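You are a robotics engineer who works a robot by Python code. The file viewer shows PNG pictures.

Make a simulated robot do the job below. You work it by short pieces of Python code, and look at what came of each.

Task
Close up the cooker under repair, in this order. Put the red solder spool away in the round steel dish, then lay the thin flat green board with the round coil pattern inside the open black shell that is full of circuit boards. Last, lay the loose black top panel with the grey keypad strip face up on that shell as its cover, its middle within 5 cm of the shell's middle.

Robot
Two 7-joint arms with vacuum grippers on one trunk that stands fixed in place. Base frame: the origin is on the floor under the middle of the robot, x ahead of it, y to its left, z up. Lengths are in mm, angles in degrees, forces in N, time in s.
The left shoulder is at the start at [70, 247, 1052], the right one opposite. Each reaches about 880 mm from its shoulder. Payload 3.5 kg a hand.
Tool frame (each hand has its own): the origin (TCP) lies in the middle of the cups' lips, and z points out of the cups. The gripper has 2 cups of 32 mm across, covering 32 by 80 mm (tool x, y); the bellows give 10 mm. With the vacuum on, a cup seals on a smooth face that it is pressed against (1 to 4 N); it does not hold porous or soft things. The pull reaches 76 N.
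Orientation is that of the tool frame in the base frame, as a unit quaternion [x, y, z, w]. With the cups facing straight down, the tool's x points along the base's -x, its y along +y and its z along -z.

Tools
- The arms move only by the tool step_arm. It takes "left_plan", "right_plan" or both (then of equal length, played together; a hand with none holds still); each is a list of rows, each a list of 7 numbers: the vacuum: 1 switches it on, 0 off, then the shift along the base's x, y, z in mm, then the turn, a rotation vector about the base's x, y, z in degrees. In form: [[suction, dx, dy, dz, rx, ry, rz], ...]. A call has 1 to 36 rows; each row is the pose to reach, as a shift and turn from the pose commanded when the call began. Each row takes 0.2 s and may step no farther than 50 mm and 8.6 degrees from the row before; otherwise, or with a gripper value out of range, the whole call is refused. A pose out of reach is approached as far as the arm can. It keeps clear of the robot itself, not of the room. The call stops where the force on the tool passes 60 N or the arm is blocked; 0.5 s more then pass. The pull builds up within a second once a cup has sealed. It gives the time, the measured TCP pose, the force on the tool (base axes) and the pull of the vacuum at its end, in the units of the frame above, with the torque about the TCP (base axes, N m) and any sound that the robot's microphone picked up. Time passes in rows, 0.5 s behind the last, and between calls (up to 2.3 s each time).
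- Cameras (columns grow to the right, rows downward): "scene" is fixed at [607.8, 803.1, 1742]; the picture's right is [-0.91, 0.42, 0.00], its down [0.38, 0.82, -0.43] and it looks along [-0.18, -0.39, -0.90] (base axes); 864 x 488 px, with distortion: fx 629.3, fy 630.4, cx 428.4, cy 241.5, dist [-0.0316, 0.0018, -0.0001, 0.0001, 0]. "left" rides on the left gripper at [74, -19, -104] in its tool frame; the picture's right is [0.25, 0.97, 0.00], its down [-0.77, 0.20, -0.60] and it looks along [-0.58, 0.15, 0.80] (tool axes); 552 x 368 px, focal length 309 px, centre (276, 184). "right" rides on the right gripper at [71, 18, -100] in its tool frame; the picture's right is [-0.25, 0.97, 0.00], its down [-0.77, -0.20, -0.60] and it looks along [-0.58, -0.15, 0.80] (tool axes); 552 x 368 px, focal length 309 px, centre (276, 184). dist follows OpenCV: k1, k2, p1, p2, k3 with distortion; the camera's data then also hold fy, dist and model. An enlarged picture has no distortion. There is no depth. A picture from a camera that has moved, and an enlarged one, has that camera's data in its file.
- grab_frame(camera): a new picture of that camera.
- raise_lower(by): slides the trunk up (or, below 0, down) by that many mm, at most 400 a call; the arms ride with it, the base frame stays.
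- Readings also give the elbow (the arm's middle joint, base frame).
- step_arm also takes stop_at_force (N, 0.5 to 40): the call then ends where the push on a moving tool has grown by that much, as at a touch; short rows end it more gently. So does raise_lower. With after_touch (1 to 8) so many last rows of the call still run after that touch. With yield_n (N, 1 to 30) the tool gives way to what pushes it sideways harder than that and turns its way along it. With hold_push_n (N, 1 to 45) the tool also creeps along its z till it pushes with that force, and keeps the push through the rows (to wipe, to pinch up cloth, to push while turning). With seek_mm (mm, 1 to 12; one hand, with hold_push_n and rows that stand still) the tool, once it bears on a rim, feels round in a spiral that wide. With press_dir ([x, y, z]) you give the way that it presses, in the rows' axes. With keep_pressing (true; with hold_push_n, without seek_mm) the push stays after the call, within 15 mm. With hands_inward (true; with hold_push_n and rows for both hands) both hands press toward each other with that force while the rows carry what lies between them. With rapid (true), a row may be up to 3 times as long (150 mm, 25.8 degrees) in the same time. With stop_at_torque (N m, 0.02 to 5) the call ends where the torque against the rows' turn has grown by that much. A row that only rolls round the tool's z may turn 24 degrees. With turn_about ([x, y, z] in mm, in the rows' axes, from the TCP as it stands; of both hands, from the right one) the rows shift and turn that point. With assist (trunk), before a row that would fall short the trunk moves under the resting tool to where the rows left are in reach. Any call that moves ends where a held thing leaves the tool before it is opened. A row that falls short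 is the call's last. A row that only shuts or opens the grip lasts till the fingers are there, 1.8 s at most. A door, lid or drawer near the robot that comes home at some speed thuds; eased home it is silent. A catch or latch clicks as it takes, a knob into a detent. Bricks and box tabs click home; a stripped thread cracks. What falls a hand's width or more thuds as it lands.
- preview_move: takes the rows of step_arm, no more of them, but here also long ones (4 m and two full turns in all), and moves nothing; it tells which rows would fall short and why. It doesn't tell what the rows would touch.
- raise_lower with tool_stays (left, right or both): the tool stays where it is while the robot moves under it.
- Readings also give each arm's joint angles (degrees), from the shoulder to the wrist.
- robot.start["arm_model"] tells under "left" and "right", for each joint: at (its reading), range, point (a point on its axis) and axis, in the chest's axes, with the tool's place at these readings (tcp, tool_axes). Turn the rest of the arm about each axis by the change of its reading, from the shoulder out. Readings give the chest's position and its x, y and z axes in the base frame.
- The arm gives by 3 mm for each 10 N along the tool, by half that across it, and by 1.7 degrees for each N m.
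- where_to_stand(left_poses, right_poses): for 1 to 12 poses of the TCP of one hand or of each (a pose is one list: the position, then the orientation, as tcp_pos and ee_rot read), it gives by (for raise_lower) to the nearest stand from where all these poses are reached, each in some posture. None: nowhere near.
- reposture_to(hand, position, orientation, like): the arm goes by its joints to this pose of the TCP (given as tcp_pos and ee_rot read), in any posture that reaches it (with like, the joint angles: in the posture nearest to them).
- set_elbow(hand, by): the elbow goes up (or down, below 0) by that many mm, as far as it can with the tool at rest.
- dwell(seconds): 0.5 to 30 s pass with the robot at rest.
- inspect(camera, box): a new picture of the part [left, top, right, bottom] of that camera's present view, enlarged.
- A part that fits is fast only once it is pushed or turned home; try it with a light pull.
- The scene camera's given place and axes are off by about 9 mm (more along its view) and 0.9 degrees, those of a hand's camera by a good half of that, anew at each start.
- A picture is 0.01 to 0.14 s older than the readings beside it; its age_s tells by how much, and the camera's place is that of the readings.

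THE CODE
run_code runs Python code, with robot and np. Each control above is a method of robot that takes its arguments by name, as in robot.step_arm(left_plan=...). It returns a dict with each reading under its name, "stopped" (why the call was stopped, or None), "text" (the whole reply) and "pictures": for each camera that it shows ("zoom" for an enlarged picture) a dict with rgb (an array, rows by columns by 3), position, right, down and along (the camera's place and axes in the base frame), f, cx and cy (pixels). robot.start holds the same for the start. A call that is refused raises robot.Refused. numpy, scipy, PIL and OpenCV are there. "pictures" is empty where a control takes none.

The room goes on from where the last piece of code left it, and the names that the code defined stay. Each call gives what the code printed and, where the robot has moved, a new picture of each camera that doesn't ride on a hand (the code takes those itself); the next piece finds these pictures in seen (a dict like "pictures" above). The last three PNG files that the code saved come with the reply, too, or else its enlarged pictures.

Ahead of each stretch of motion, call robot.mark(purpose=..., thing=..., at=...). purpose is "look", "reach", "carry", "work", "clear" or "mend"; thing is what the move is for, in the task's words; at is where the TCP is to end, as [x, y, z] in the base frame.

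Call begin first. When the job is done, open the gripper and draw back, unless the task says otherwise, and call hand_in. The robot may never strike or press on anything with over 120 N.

Request:
begin()

```text
The code runs in /workdir/runs/start0.
clock: 0.0
left_tcp_pos: [416.2, 479.5, 1067.7]
left_ee_rot: [-0.001, 1.0, 0.0, 0.0]
left_force: [-0.9, 0.8, -0.7]
left_moment: [-0.02, 0.0, -0.05]
left_pull: 0.2
left_joint angles: [155.6, -4.2, -57.3, 104.0, -45.1, -57.2, -14.1]
left_elbow: [234.4, 246.9, 1369.7]
right_tcp_pos: [498.0, 79.1, 1047.0]
right_ee_rot: [-0.001, 1.0, 0.001, 0.0]
right_force: [-0.6, 0.2, 0.5]
right_moment: [-0.01, -0.02, -0.01]
right_pull: 0.0
right_joint angles: [138.6, -13.9, 61.7, 68.9, 70.3, -58.1, -9.1]
right_elbow: [304.8, -132.8, 1298.3]
trunk travel left (down, up): [-548.0, 292.0]
chest position: [-0.4, -0.3, 1051.8]
chest axes: [[1.0, 0.0004, -0.0001], [-0.0004, 1.0, -0.0002], [0.0001, 0.0002, 1.0]]
at 0 s; pictures: scene
```

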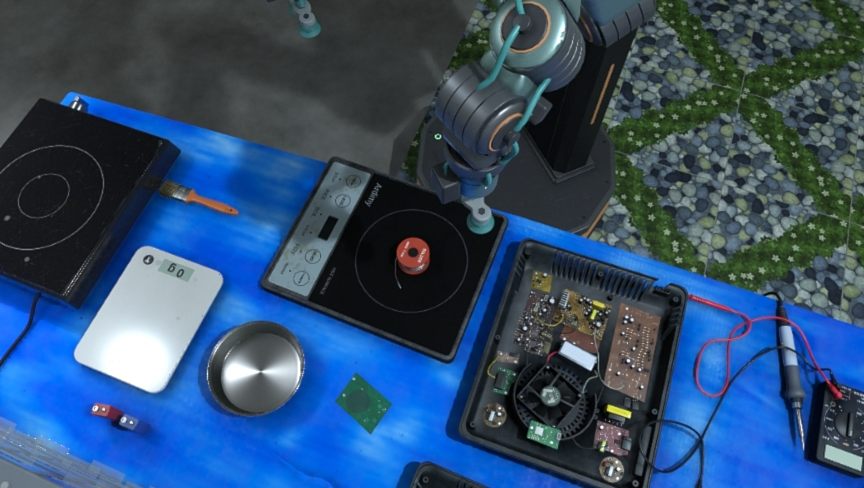

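```python
from PIL import Image
import json
print({k:(v if k not in ('pictures',) else list(v)) for k,v in robot.start.items()})
def save(p,name,s=1):
    im=Image.fromarray(np.asarray(p['rgb']).astype(np.uint8))
    if s!=1: im=im.resize((int(im.width*s),int(im.height*s)),Image.LANCZOS)
    im.save(name)
P={}
for c in ['scene','left','right']:
    r=robot.grab_frame(camera=c)
    P[c]=r['pictures'][c]
    print(c,{k:v for k,v in P[c].items() if k!='rgb'})
    save(P[c],c+'0.png',2)
```

```text
{'stopped': None, 'text': 'clock: 0.0\nleft_tcp_pos: [416.2, 479.5, 1067.7]\nleft_ee_rot: [-0.001, 1.0, 0.0, 0.0]\nleft_force: [-0.9, 0.8, -0.7]\nleft_moment: [-0.02, 0.0, -0.05]\nleft_pull: 0.2\nleft_joint angles: [155.6, -4.2, -57.3, 104.0, -45.1, -57.2, -14.1]\nleft_elbow: [234.4, 246.9, 1369.7]\nright_tcp_pos: [498.0, 79.1, 1047.0]\nright_ee_rot: [-0.001, 1.0, 0.001, 0.0]\nright_force: [-0.6, 0.2, 0.5]\nright_moment: [-0.01, -0.02, -0.01]\nright_pull: 0.0\nright_joint angles: [138.6, -13.9, 61.7, 68.9, 70.3, -58.1, -9.1]\nright_elbow: [304.8, -132.8, 1298.3]\ntrunk travel left (down, up): [-548.0, 292.0]\nchest position: [-0.4, -0.3, 1051.8]\nchest axes: [[1.0, 0.0004, -0.0001], [-0.0004, 1.0, -0.0002], [0.0001, 0.0002, 1.0]]', 'clock': 0.0, 'left_tcp_pos': [416.2, 479.5, 1067.7], 'left_ee_rot': [-0.001, 1.0, 0.0, 0.0], 'left_force': [-0.9, 0.8, -0.7], 'left_moment': [-0.02, 0.0, -0.05], 'left_pull': 0.2, 'left_joint angles': [155.6, -4.2, -57.3, 104.0, -45.1, -57.2, -14.1], 'left_elbow': [234.4, 246.9, 1369.7], 'right_tcp_pos': [498.0, 79.1, 1047.0], 'right_ee_rot': [-0.001, 1.0, 0.001, 0.0], 'right_force': [-0.6, 0.2, 0.5], 'right_moment': [-0.01, -0.02, -0.01], 'right_pull': 0.0, 'right_joint angles': [138.6, -13.9, 61.7, 68.9, 70.3, -58.1, -9.1], 'right_elbow': [304.8, -132.8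, 1298.3], 'trunk travel left (down, up)': [-548.0, 292.0], 'chest position': [-0.4, -0.3, 1051.8], 'chest axes': [[1.0, 0.0004, -0.0001], [-0.0004, 1.0, -0.0002], [0.0001, 0.0002, 1.0]], 'pictures': ['scene', 'right', 'left'], 'arm_model': {'left': {'at': [155.58, -4.2, -57.25, 103.99, -45.12, -57.21, -14.07], 'range': [[-66.0, 170.0], [-23.0, 147.0], [-147.0, 147.0], [2.0, 144.0], [-84.0, 84.0], [-115.0, 115.0], [-172.0, 172.0]], 'point': [[69.9, 174.0, 0.1], [69.9, 246.5, 0.1], [114.0, 238.7, 97.5], [233.2, 246.4, 319.4], [352.7, 463.4, 247.7], [416.1, 479.3, 205.6], [416.1, 479.3, 150.6]], 'axis': [[0.0, -1.0, -0.0002], [-0.9106, -0.0001, 0.4132], [-0.4121, 0.0734, -0.9082], [-0.7495, 0.5394, 0.3837], [0.5252, 0.1316, 0.8408], [0.2433, -0.9699, -0.0001], [-0.0001, -0.0002, 1.0]], 'slides': [False, False, False, False, False, False, False], 'tcp': [416.1, 479.4, 15.6], 'tool_axes': [[-1.0, -0.0003, -0.0001], [-0.0003, 1.0, 0.0002], [0.0001, 0.0002, -1.0]]}, 'right': {'at': [138.59, -13.92, 61.73, 68.86, 70.27, -58.13, -9.14], 'range': [[-66.0, 170.0], [-23.0, 147.0], [-147.0, 147.0], [2.0, 144.0], [-84.0, 84.0], [-115.0, 115.0], [-172.0, 172.0]], 'point': [[69.9, -174.4, 0.1], [69.9, -246.9, 0.0], [138.6, -221.1, 78.1], [305.9, -134.4, 245.5], [432.7, 89.3, 226.4], [497.9, 78.9, 185.4], [497.9, 78.9, 130.4]], 'axis': [[0.0, -1.0, -0.0002], [0.7501, 0.0001, -0.6614], [0.6419, 0.2404, 0.7281], [-0.7359, 0.4597, 0.4971], [-0.5211, 0.0841, -0.8493], [-0.1584, -0.9874, -0.0005], [0.0002, 0.0005, -1.0]], 'slides': [False, False, False, False, False, False, False], 'tcp': [497.9, 79.0, -4.6], 'tool_axes': [[-1.0, -0.0004, -0.0002], [-0.0004, 1.0, 0.0005], [0.0002, 0.0005, -1.0]]}}}
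scene {'position': array([ 607.8,  803.1, 1742. ]), 'right': array([-0.9067,  0.4218,  0.    ]), 'down': array([ 0.3808,  0.8185, -0.4301]), 'along': array([-0.1814, -0.3899, -0.9028]), 'f': 629.3, 'cx': 428.4, 'cy': 241.5, 'fy': 630.4, 'dist': array([-0.0316,  0.0018, -0.0001,  0.0001,  0.    ]), 'model': 'radial', 'age_s': 0.1}
left {'position': array([ 340.8,  462.2, 1172.5]), 'right': array([-2.514e-01,  9.679e-01, -4.000e-04]), 'down': array([0.7719, 0.2008, 0.6032]), 'along': array([ 0.5839,  0.1513, -0.7976]), 'f': 309.3, 'cx': 276.0, 'cy': 184.0, 'age_s': 0.072}
right {'position': array([ 427.2,   99.9, 1146.9]), 'right': array([0.252 , 0.9677, 0.0014]), 'down': array([ 0.7716, -0.2019,  0.6032]), 'along': array([ 0.584 , -0.1509, -0.7977]), 'f': 309.3, 'cx': 276.0, 'cy': 184.0, 'age_s': 0.073}
at 0 s; pictures: scene0.png, left0.png, right0.png
```

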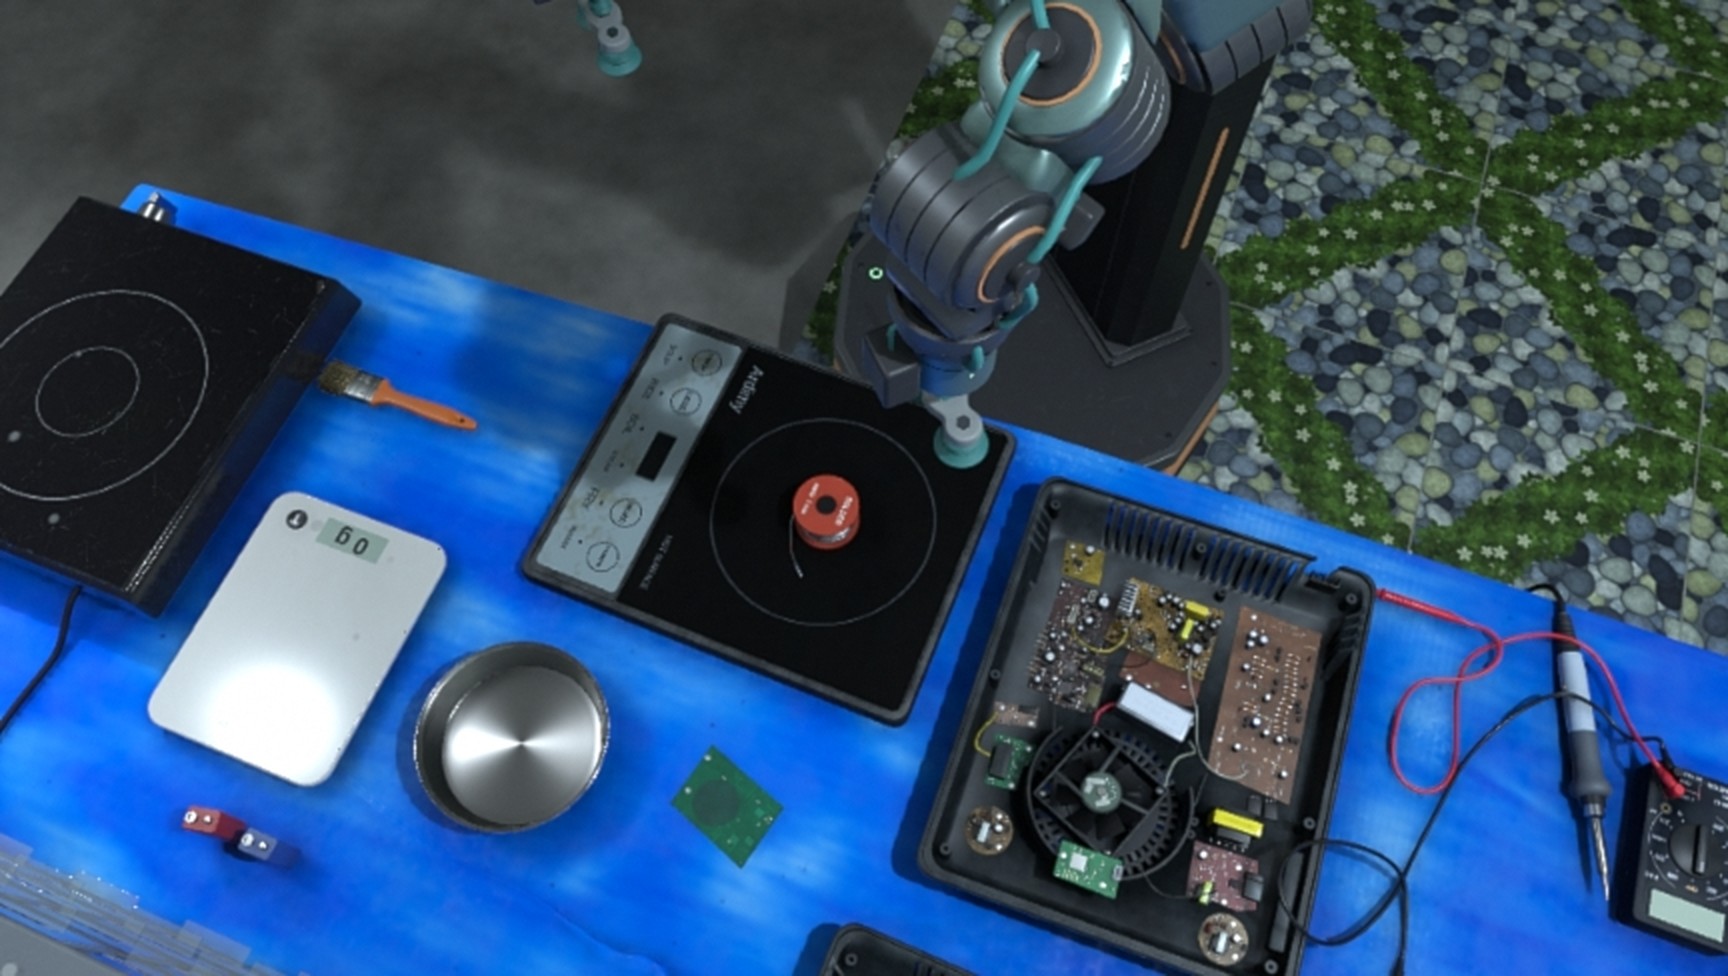

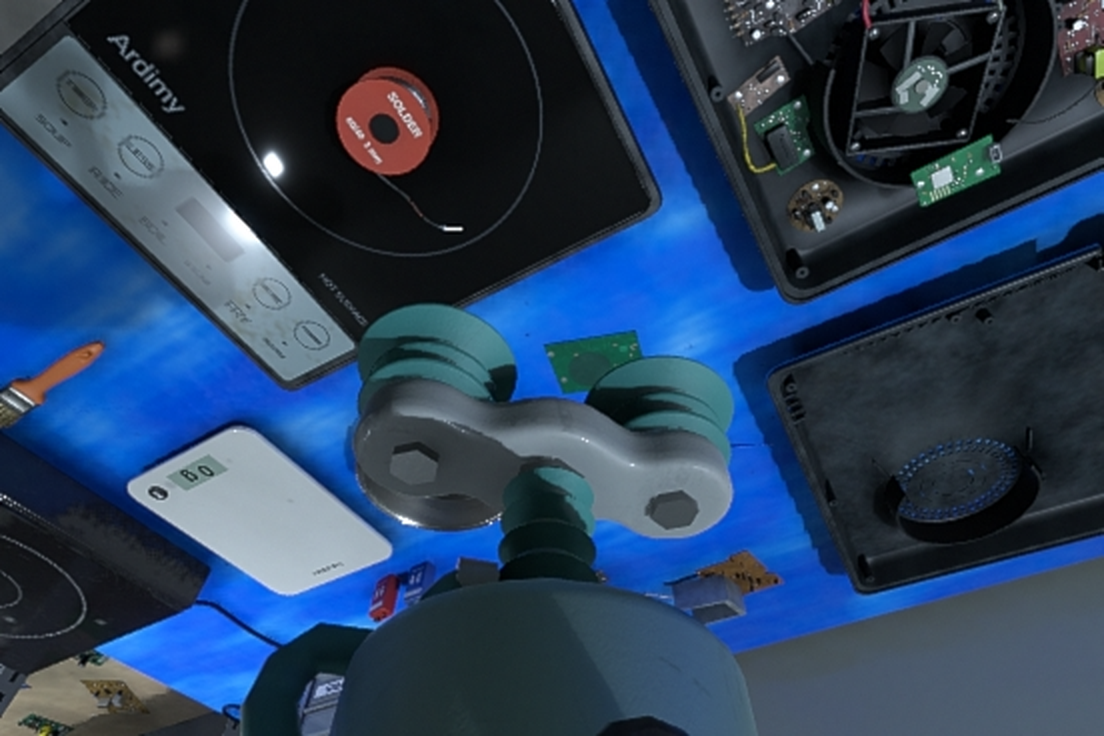

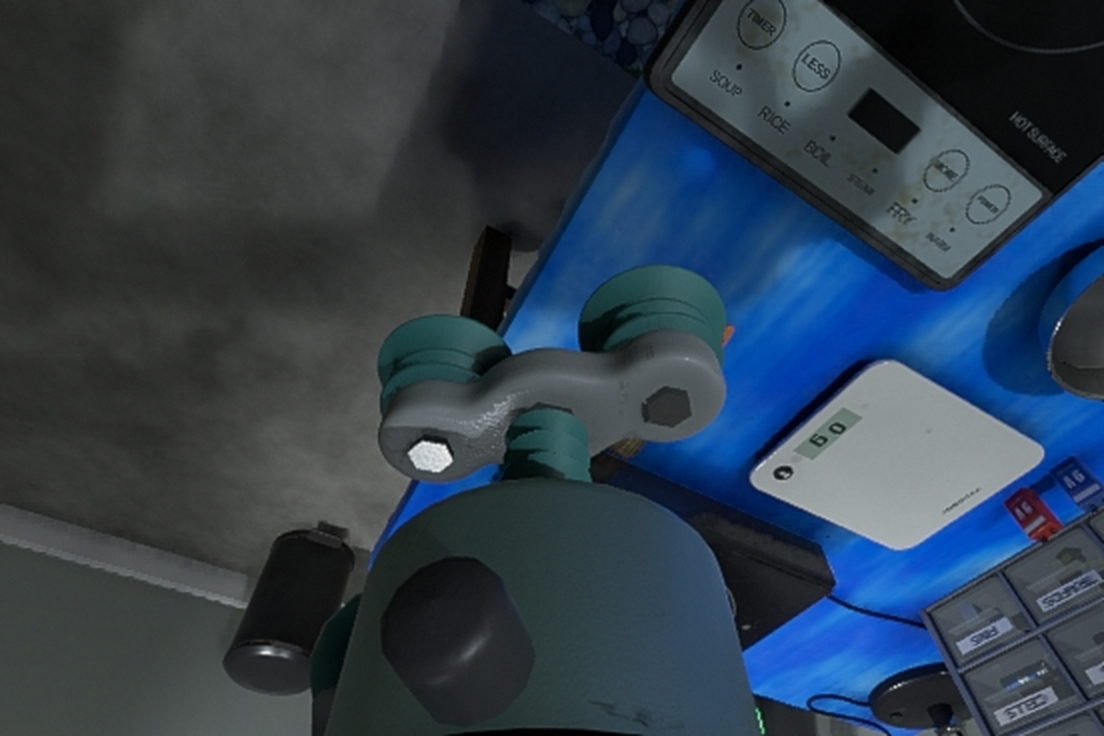

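```python
import cv2
def ray(p,u,v):
    if 'dist' in p and p.get('dist') is not None:
        K=np.array([[p['f'],0,p['cx']],[0,p.get('fy',p['f']),p['cy']],[0,0,1]])
        x,y=cv2.undistortPoints(np.array([[[u,v]]],float),K,np.array(p['dist']))[0,0]
    else:
        x=(u-p['cx'])/p['f'];y=(v-p['cy'])/p.get('fy',p['f'])
    d=np.array(p['right'])*x+np.array(p['down'])*y+np.array(p['along'])
    return np.array(p['position'],float),d/np.linalg.norm(d)
def onz(p,u,v,z):
    o,d=ray(p,u,v); return o+d*(z-o[2])/d[2]
def tri(*obs):
    A=np.zeros((3,3));b=np.zeros(3);R=[ray(*o) for o in obs]
    for o,d in R:
        M=np.eye(3)-np.outer(d,d);A+=M;b+=M@o
    X=np.linalg.solve(A,b)
    return X.round(1),[round(float(np.linalg.norm(np.cross(X-o,d))),1) for o,d in R]
def proj(p,X):
    d=np.array(X,float)-p['position']
    x=d@p['right']/(d@p['along']);y=d@p['down']/(d@p['along'])
    if p.get('dist') is not None:
        k1,k2,p1,p2,k3=p['dist'];r2=x*x+y*y;s=1+k1*r2+k2*r2*r2
        x,y=x*s+2*p1*x*y+p2*(r2+2*x*x),y*s+p1*(r2+2*y*y)+2*p2*x*y
    return np.array([p['f']*x+p['cx'],p.get('fy',p['f'])*y+p['cy']])
Z={}
def zoom(c,box,name):
    p=robot.inspect(camera=c,box=box)['pictures']['zoom'];Z[name]=p;save(p,name+'.png')
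    print(name,p['rgb'].shape,{k:v for k,v in p.items() if k!='rgb'});return p
zoom('scene',[373,222,453,302],'s_spool')
zoom('left',[150,20,250,125],'l_spool')
zoom('scene',[325,363,405,443],'s_board')
```

```text
s_spool (486, 864, 3) {'position': array([ 607.8,  803.1, 1742. ]), 'right': array([-0.9067,  0.4218,  0.    ]), 'down': array([ 0.3808,  0.8185, -0.4301]), 'along': array([-0.1814, -0.3899, -0.9028]), 'f': 3828.4, 'cx': 525.7, 'cy': 118.6, 'age_s': 0.1}
l_spool (368, 552, 3) {'position': array([ 340.8,  462.2, 1172.5]), 'right': array([-2.514e-01,  9.679e-01, -4.000e-04]), 'down': array([0.7719, 0.2008, 0.6032]), 'along': array([ 0.5839,  0.1513, -0.7976]), 'f': 1084.1, 'cx': 542.4, 'cy': 574.8, 'age_s': 0.072}
s_board (486, 864, 3) {'position': array([ 607.8,  803.1, 1742. ]), 'right': array([-0.9067,  0.4218,  0.    ]), 'down': array([ 0.3808,  0.8185, -0.4301]), 'along': array([-0.1814, -0.3899, -0.9028]), 'f': 3800.6, 'cx': 816.3, 'cy': -733.7, 'age_s': 0.1}
at 0 s; pictures: s_spool.png, l_spool.png, s_board.png
```

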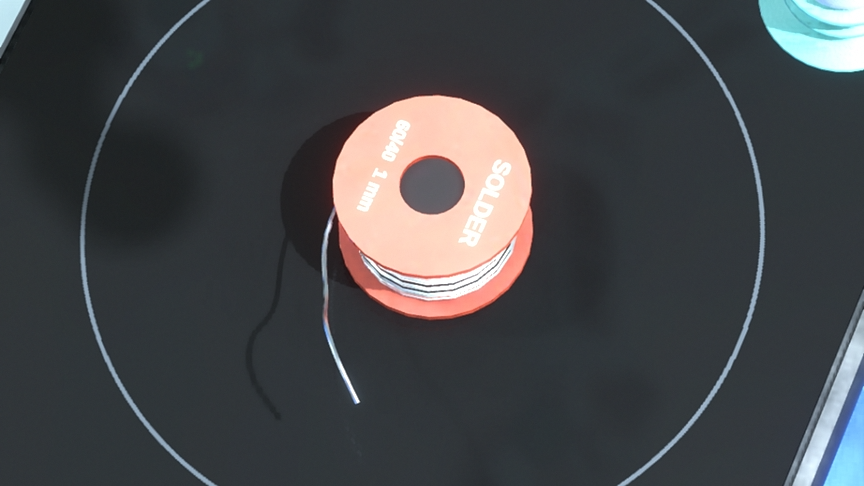

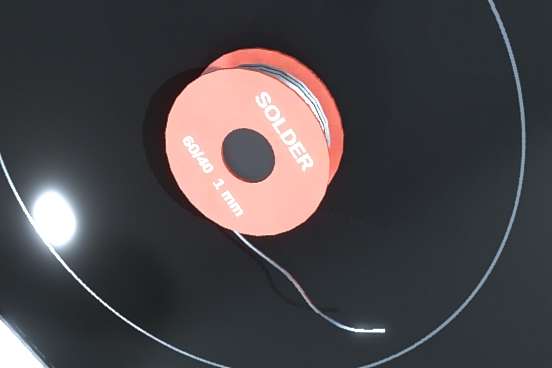

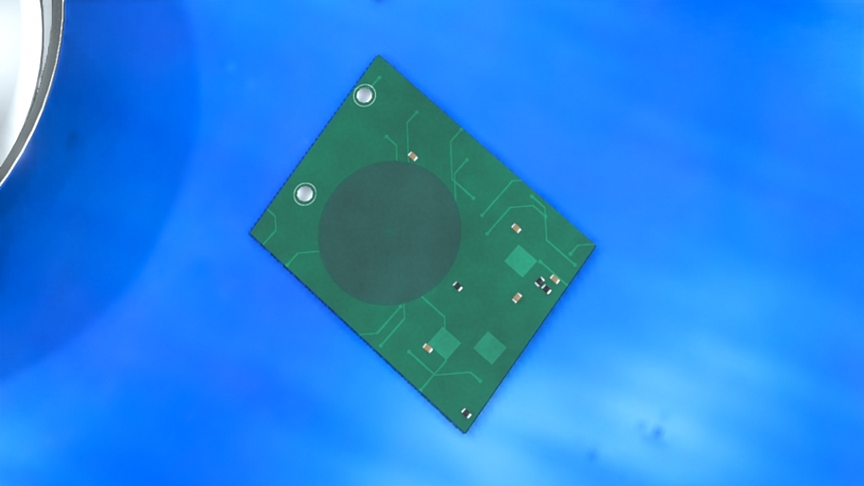

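```python
zoom('scene',[440,225,710,488],'s_shell')
zoom('scene',[245,140,525,375],'s_panel')
zoom('left',[320,0,552,170],'l_shell')
```

```text
s_shell (486, 864, 3) {'position': array([ 607.8,  803.1, 1742. ]), 'right': array([-0.9067,  0.4218,  0.    ]), 'down': array([ 0.3808,  0.8185, -0.4301]), 'along': array([-0.1814, -0.3899, -0.9028]), 'f': 1153.0, 'cx': 160.5, 'cy': 30.3, 'age_s': 0.1}
s_panel (486, 864, 3) {'position': array([ 607.8,  803.1, 1742. ]), 'right': array([-0.9067,  0.4218,  0.    ]), 'down': array([ 0.3808,  0.8185, -0.4301]), 'along': array([-0.1814, -0.3899, -0.9028]), 'f': 1299.6, 'cx': 522.1, 'cy': 210.0, 'age_s': 0.1}
l_shell (368, 552, 3) {'position': array([ 340.8,  462.2, 1172.5]), 'right': array([-2.514e-01,  9.679e-01, -4.000e-04]), 'down': array([0.7719, 0.2008, 0.6032]), 'along': array([ 0.5839,  0.1513, -0.7976]), 'f': 669.6, 'cx': -45.5, 'cy': 398.3, 'age_s': 0.072}
at 0 s; pictures: s_shell.png, s_panel.png, l_shell.png
```

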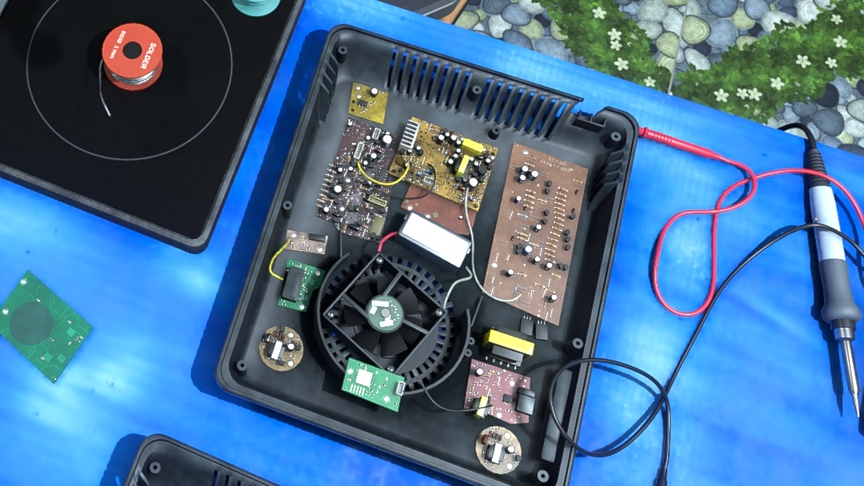

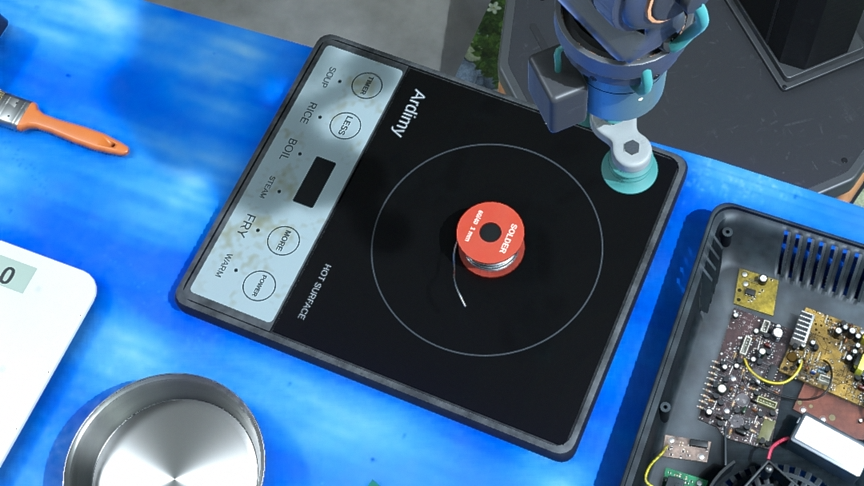

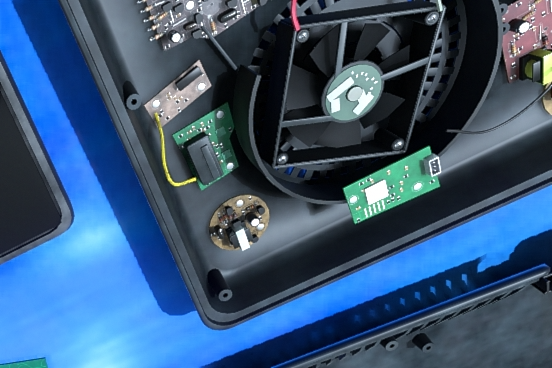

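```python
print('spool top',tri((Z['s_spool'],432.5,185),(Z['l_spool'],248,155)))
print('wire tip',tri((Z['s_spool'],357,402),(Z['l_spool'],384,330)))
print('fan hub',tri((Z['s_shell'],384,313),(Z['l_shell'],354,94)))
print('shell post corner',tri((Z['s_shell'],240,366),(Z['l_shell'],225,294)))
print('shell post mid',tri((Z['s_shell'],287,205),(Z['l_shell'],132,101)))
for n,s,l,r in [('timer',(367,86),(81,95),(761,22)),('less',(345,126),(141,156),(817,66)),('more',(283,241),(271,294),(946,171)),('power',(259,286),(312,335),(989,204))]:
    a=(Z['s_panel'],*s);b=(P['left'],l[0]/2,l[1]/2);c=(P['right'],r[0]/2,r[1]/2)
    print(n,tri(a,b),tri(a,c),tri(b,c),tri(a,b,c))
print('board c1',tri((Z['s_board'],379,55),(P['left'],544/2,343/2)))
print('board c2',tri((Z['s_board'],596,245),(P['left'],636/2,330/2)))
zoom('left',[255,145,345,205],'l_board')
zoom('left',[0,0,340,210],'l_panel')
zoom('scene',[190,305,325,430],'s_dish')
```

```text
spool top (array([456.5, 405.4, 822.9]), [8.1, 8.1])
wire tip (array([500.5, 455.8, 828.6]), [7.8, 7.8])
fan hub (array([364.2, 697.8, 783.4]), [7.7, 7.7])
shell post corner (array([490.3, 685.4, 790.7]), [7.1, 7.1])
shell post mid (array([396. , 581.9, 791.1]), [9.2, 9.2])
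timer (array([488.7, 236.8, 808.9]), [4.3, 4.3]) (array([495.5, 204.2, 756.3]), [14.2, 14.2]) (array([509.5, 199.2, 757.8]), [0.8, 0.8]) (array([499. , 205.4, 764.3]), [17.9, 8.0, 11.5])
less (array([519.1, 260.5, 802. ]), [4.5, 4.5]) (array([527. , 233.8, 757.2]), [13.4, 13.4]) (array([541.1, 229.8, 756.4]), [1.1, 1.1]) (array([530.2, 235. , 763.7]), [16.7, 7.8, 11.0])
more (array([603. , 331.3, 792.5]), [5.4, 5.4]) (array([612.4, 313. , 756.3]), [12.0, 12.0]) (array([628.8, 311.8, 753.9]), [3.0, 3.0]) (array([615.5, 314.8, 762.9]), [15.4, 9.0, 10.5])
power (array([634. , 358.7, 789.1]), [5.1, 5.1]) (array([643.6, 342.8, 756.2]), [11.3, 11.3]) (array([660.7, 343.3, 752.6]), [3.3, 3.3]) (array([646.5, 344.8, 762.5]), [14.3, 8.9, 10.3])
board c1 (array([613.1, 532.4, 763.3]), [6.5, 6.5])
board c2 (array([582.6, 600.5, 762. ]), [7.3, 7.3])
l_board (368, 552, 3) {'position': array([ 340.8,  462.2, 1172.5]), 'right': array([-2.514e-01,  9.679e-01, -4.000e-04]), 'down': array([0.7719, 0.2008, 0.6032]), 'along': array([ 0.5839,  0.1513, -0.7976]), 'f': 1897.1, 'cx': 128.8, 'cy': 239.2, 'age_s': 0.072}
l_panel (368, 552, 3) {'position': array([ 340.8,  462.2, 1172.5]), 'right': array([-2.514e-01,  9.679e-01, -4.000e-04]), 'down': array([0.7719, 0.2008, 0.6032]), 'along': array([ 0.5839,  0.1513, -0.7976]), 'f': 502.2, 'cx': 448.1, 'cy': 298.7, 'age_s': 0.072}
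s_dish (486, 864, 3) {'position': array([ 607.8,  803.1, 1742. ]), 'right': array([-0.9067,  0.4218,  0.    ]), 'down': array([ 0.3808,  0.8185, -0.4301]), 'along': array([-0.1814, -0.3899, -0.9028]), 'f': 2426.6, 'cx': 1094.6, 'cy': -244.7, 'age_s': 0.1}
at 0 s; pictures: l_board.png, l_panel.png, s_dish.png
```

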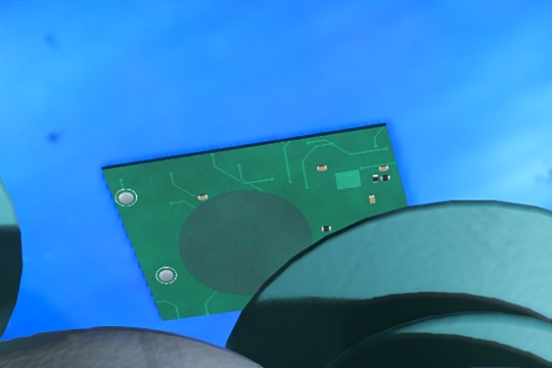

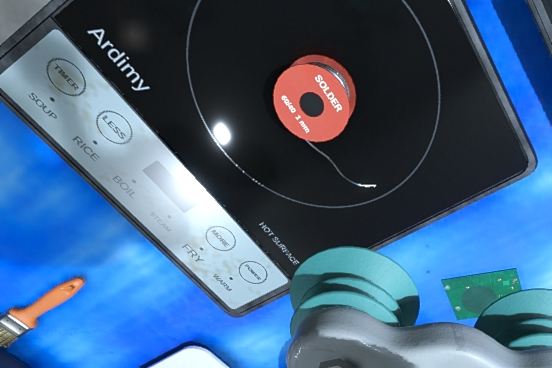

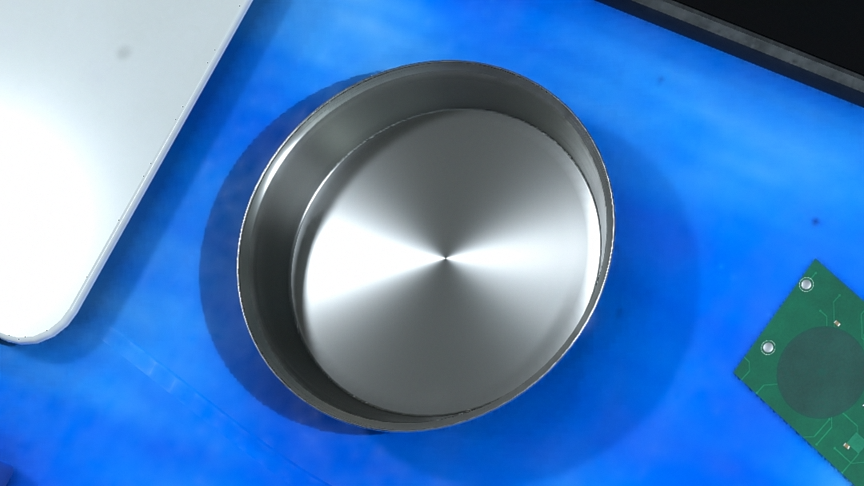

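```python
zoom('scene',[440,175,520,245],'s_lcup')
zoom('scene',[260,0,350,60],'s_rcup')
zoom('left',[165,135,385,285],'l_cups')
save(Z['l_cups'],'l_cups.png',2)
```

```text
s_lcup (486, 864, 3) {'position': array([ 607.8,  803.1, 1742. ]), 'right': array([-0.9067,  0.4218,  0.    ]), 'down': array([ 0.3808,  0.8185, -0.4301]), 'along': array([-0.1814, -0.3899, -0.9028]), 'f': 4375.9, 'cx': 72.8, 'cy': 462.0, 'age_s': 0.1}
s_rcup (486, 864, 3) {'position': array([ 607.8,  803.1, 1742. ]), 'right': array([-0.9067,  0.4218,  0.    ]), 'down': array([ 0.3808,  0.8185, -0.4301]), 'along': array([-0.1814, -0.3899, -0.9028]), 'f': 5022.4, 'cx': 1422.3, 'cy': 1936.9, 'age_s': 0.1}
l_cups (368, 552, 3) {'position': array([ 340.8,  462.2, 1172.5]), 'right': array([-2.514e-01,  9.679e-01, -4.000e-04]), 'down': array([0.7719, 0.2008, 0.6032]), 'along': array([ 0.5839,  0.1513, -0.7976]), 'f': 758.8, 'cx': 278.5, 'cy': 120.2, 'age_s': 0.072}
at 0 s; pictures: s_lcup.png, s_rcup.png, l_cups.png
```

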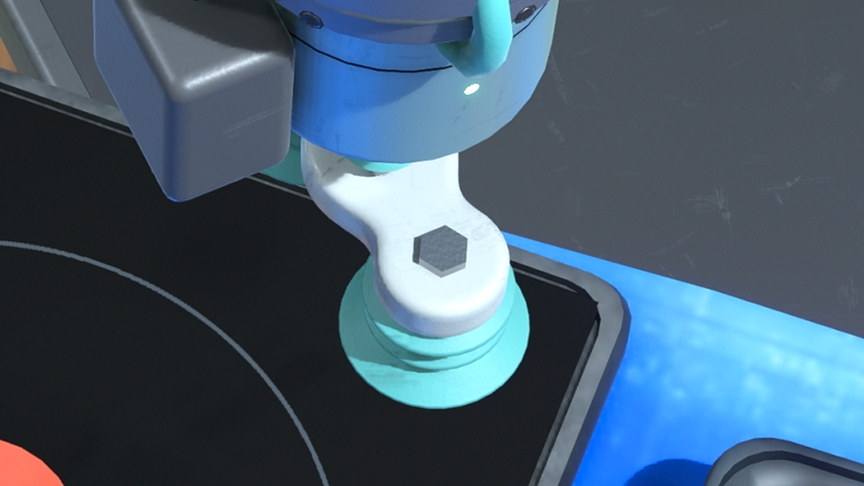

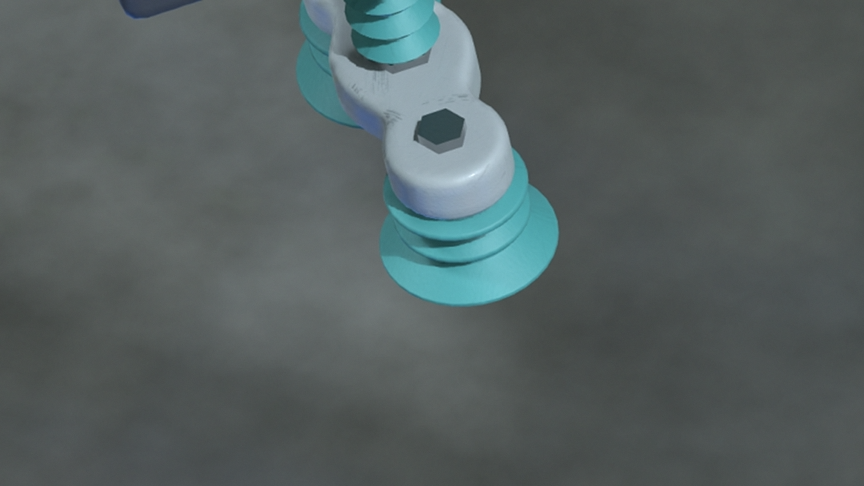

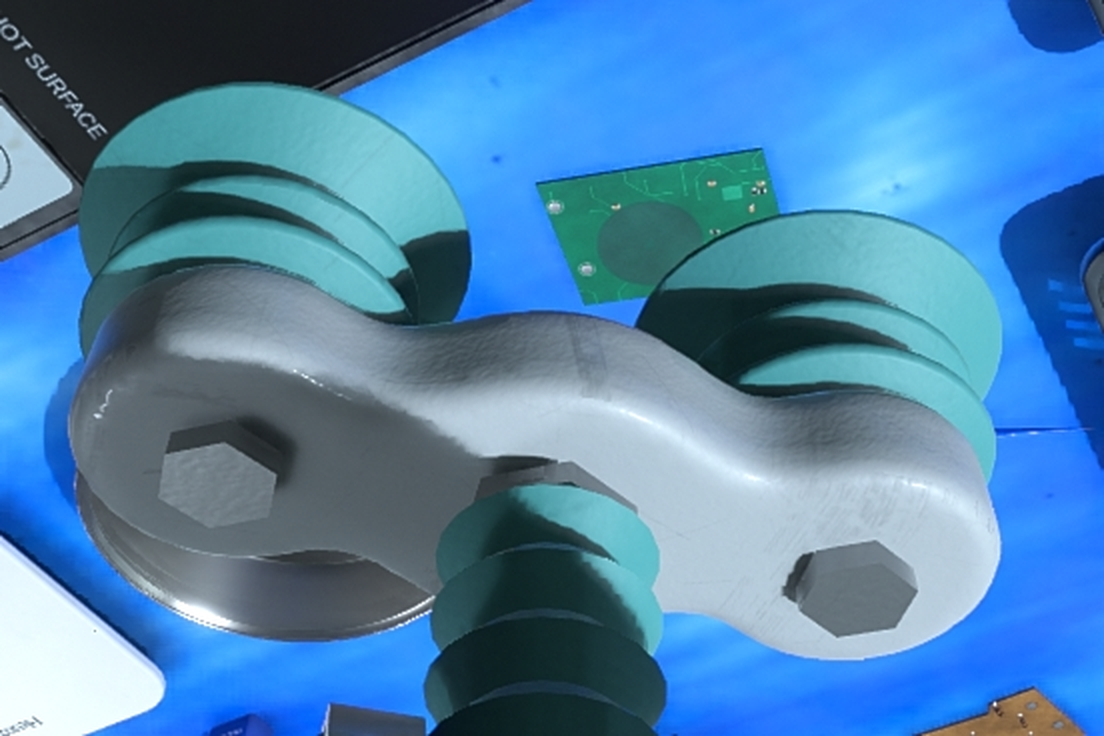

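```python
zoom('right',[175,120,375,250],'r_cups');save(Z['r_cups'],'r_cups.png',2)
zoom('right',[320,0,552,155],'r_keys');save(Z['r_keys'],'r_keys.png',2)
zoom('right',[360,165,552,295],'r_scale');save(Z['r_scale'],'r_scale.png',2)
```

```text
r_cups (368, 552, 3) {'position': array([ 427.2,   99.9, 1146.9]), 'right': array([0.252 , 0.9677, 0.0014]), 'down': array([ 0.7716, -0.2019,  0.6032]), 'along': array([ 0.584 , -0.1509, -0.7977]), 'f': 853.7, 'cx': 278.8, 'cy': 181.2, 'age_s': 0.073}
r_keys (368, 552, 3) {'position': array([ 427.2,   99.9, 1146.9]), 'right': array([0.252 , 0.9677, 0.0014]), 'down': array([ 0.7716, -0.2019,  0.6032]), 'along': array([ 0.584 , -0.1509, -0.7977]), 'f': 734.4, 'cx': -103.3, 'cy': 436.9, 'age_s': 0.073}
r_scale (368, 552, 3) {'position': array([ 427.2,   99.9, 1146.9]), 'right': array([0.252 , 0.9677, 0.0014]), 'down': array([ 0.7716, -0.2019,  0.6032]), 'along': array([ 0.584 , -0.1509, -0.7977]), 'f': 875.6, 'cx': -229.3, 'cy': 53.8, 'age_s': 0.073}
at 0 s; pictures: r_cups.png, r_keys.png, r_scale.png
```

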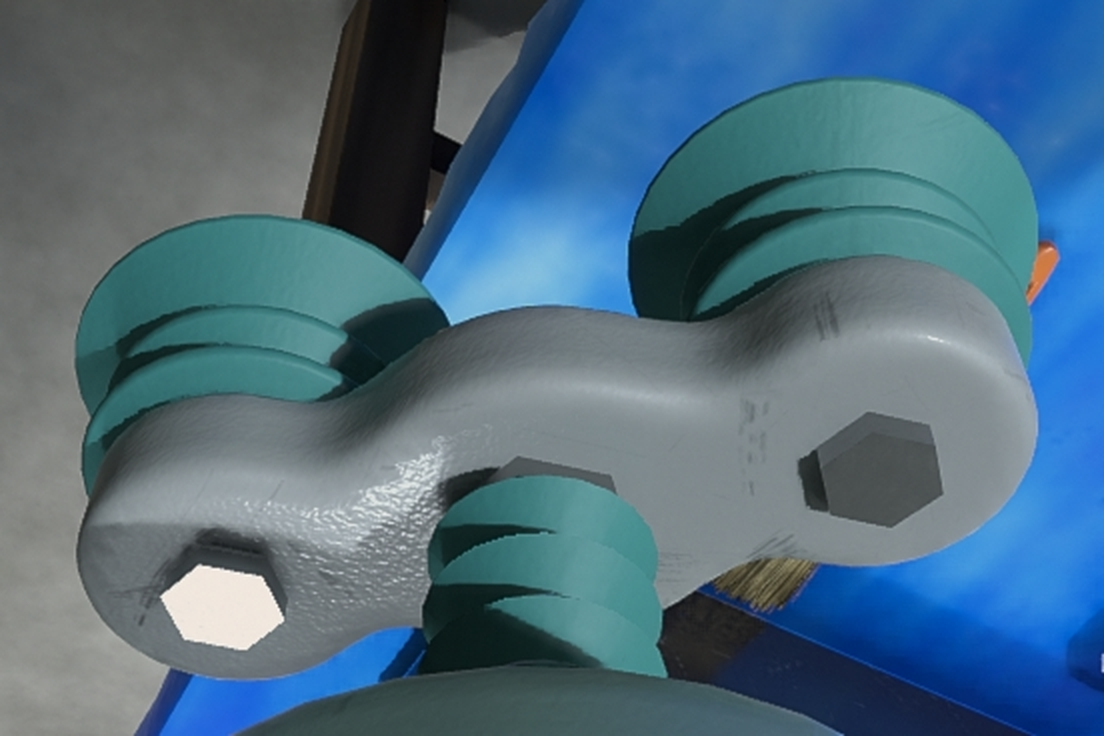

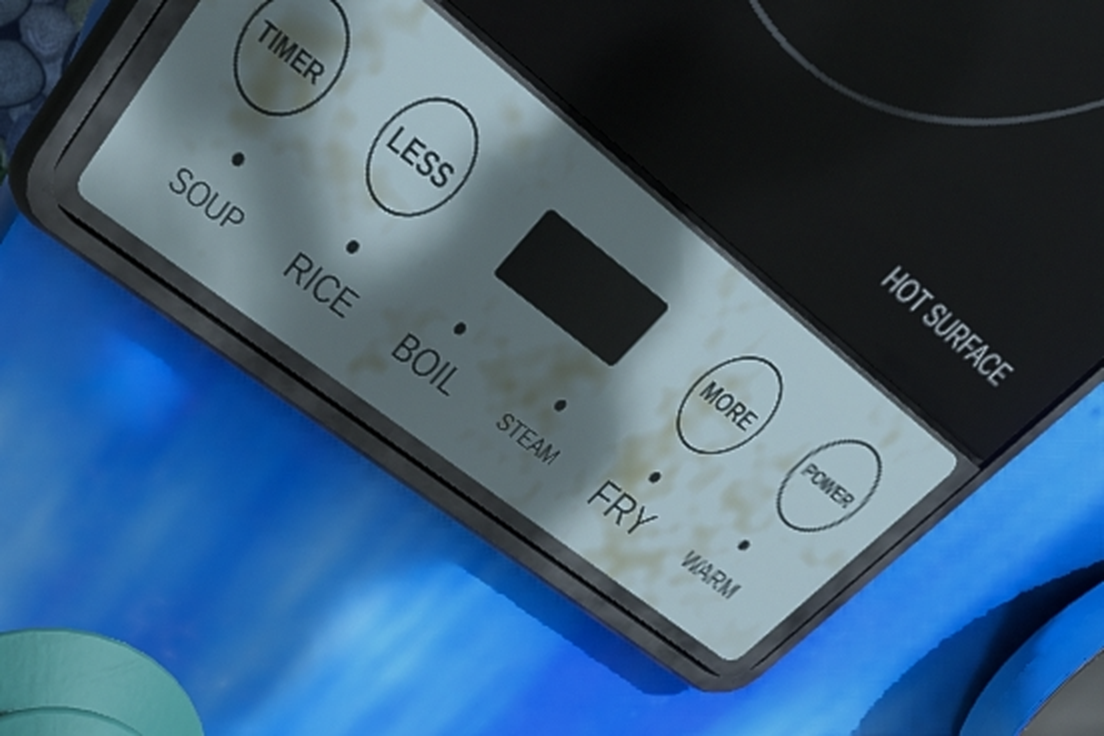

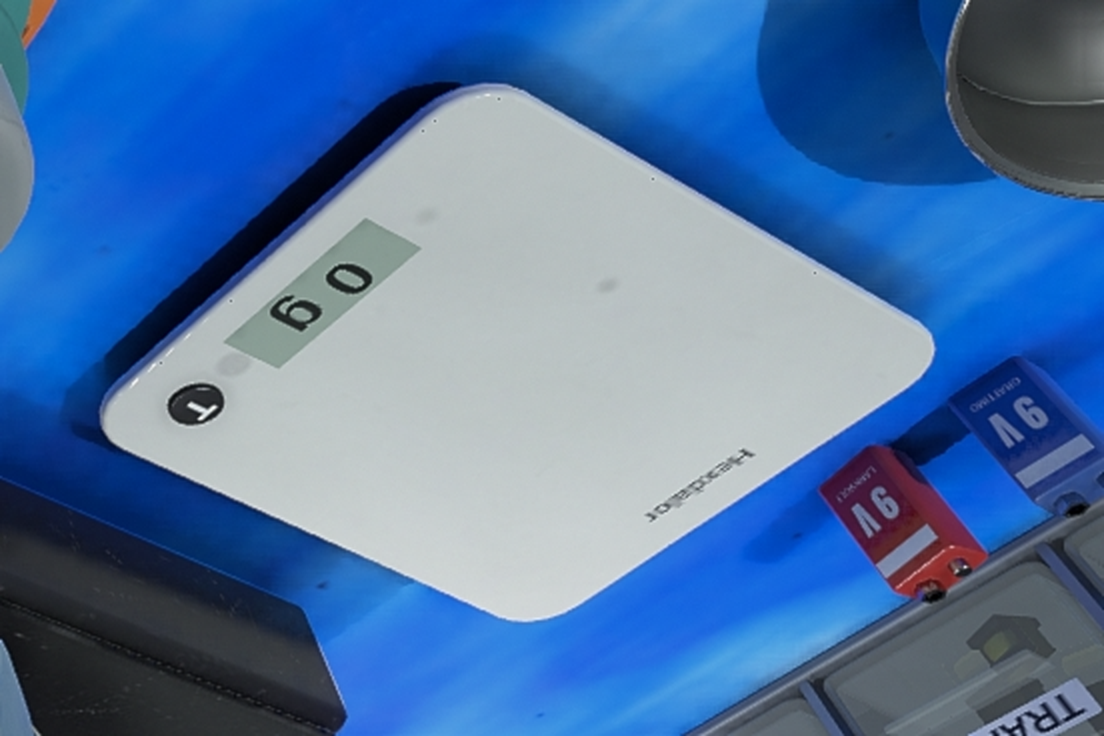

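```python
zoom('left',[0,160,230,320],'l_scale');save(Z['l_scale'],'l_scale.png',2)
zoom('scene',[60,170,250,440],'s_scale');save(Z['s_scale'],'s_scale.png',2)
zoom('left',[0,10,260,195],'l_keys');save(Z['l_keys'],'l_keys.png',2)
```

```text
l_scale (368, 552, 3) {'position': array([ 340.8,  462.2, 1172.5]), 'right': array([-2.514e-01,  9.679e-01, -4.000e-04]), 'down': array([0.7719, 0.2008, 0.6032]), 'along': array([ 0.5839,  0.1513, -0.7976]), 'f': 711.4, 'cx': 634.8, 'cy': 55.2, 'age_s': 0.072}
s_scale (486, 864, 3) {'position': array([ 607.8,  803.1, 1742. ]), 'right': array([-0.9067,  0.4218,  0.    ]), 'down': array([ 0.3808,  0.8185, -0.4301]), 'along': array([-0.1814, -0.3899, -0.9028]), 'f': 1120.3, 'cx': 801.4, 'cy': 128.5, 'age_s': 0.1}
l_keys (368, 552, 3) {'position': array([ 340.8,  462.2, 1172.5]), 'right': array([-2.514e-01,  9.679e-01, -4.000e-04]), 'down': array([0.7719, 0.2008, 0.6032]), 'along': array([ 0.5839,  0.1513, -0.7976]), 'f': 615.3, 'cx': 549.0, 'cy': 346.1, 'age_s': 0.072}
at 0 s; pictures: l_scale.png, s_scale.png, l_keys.png
```

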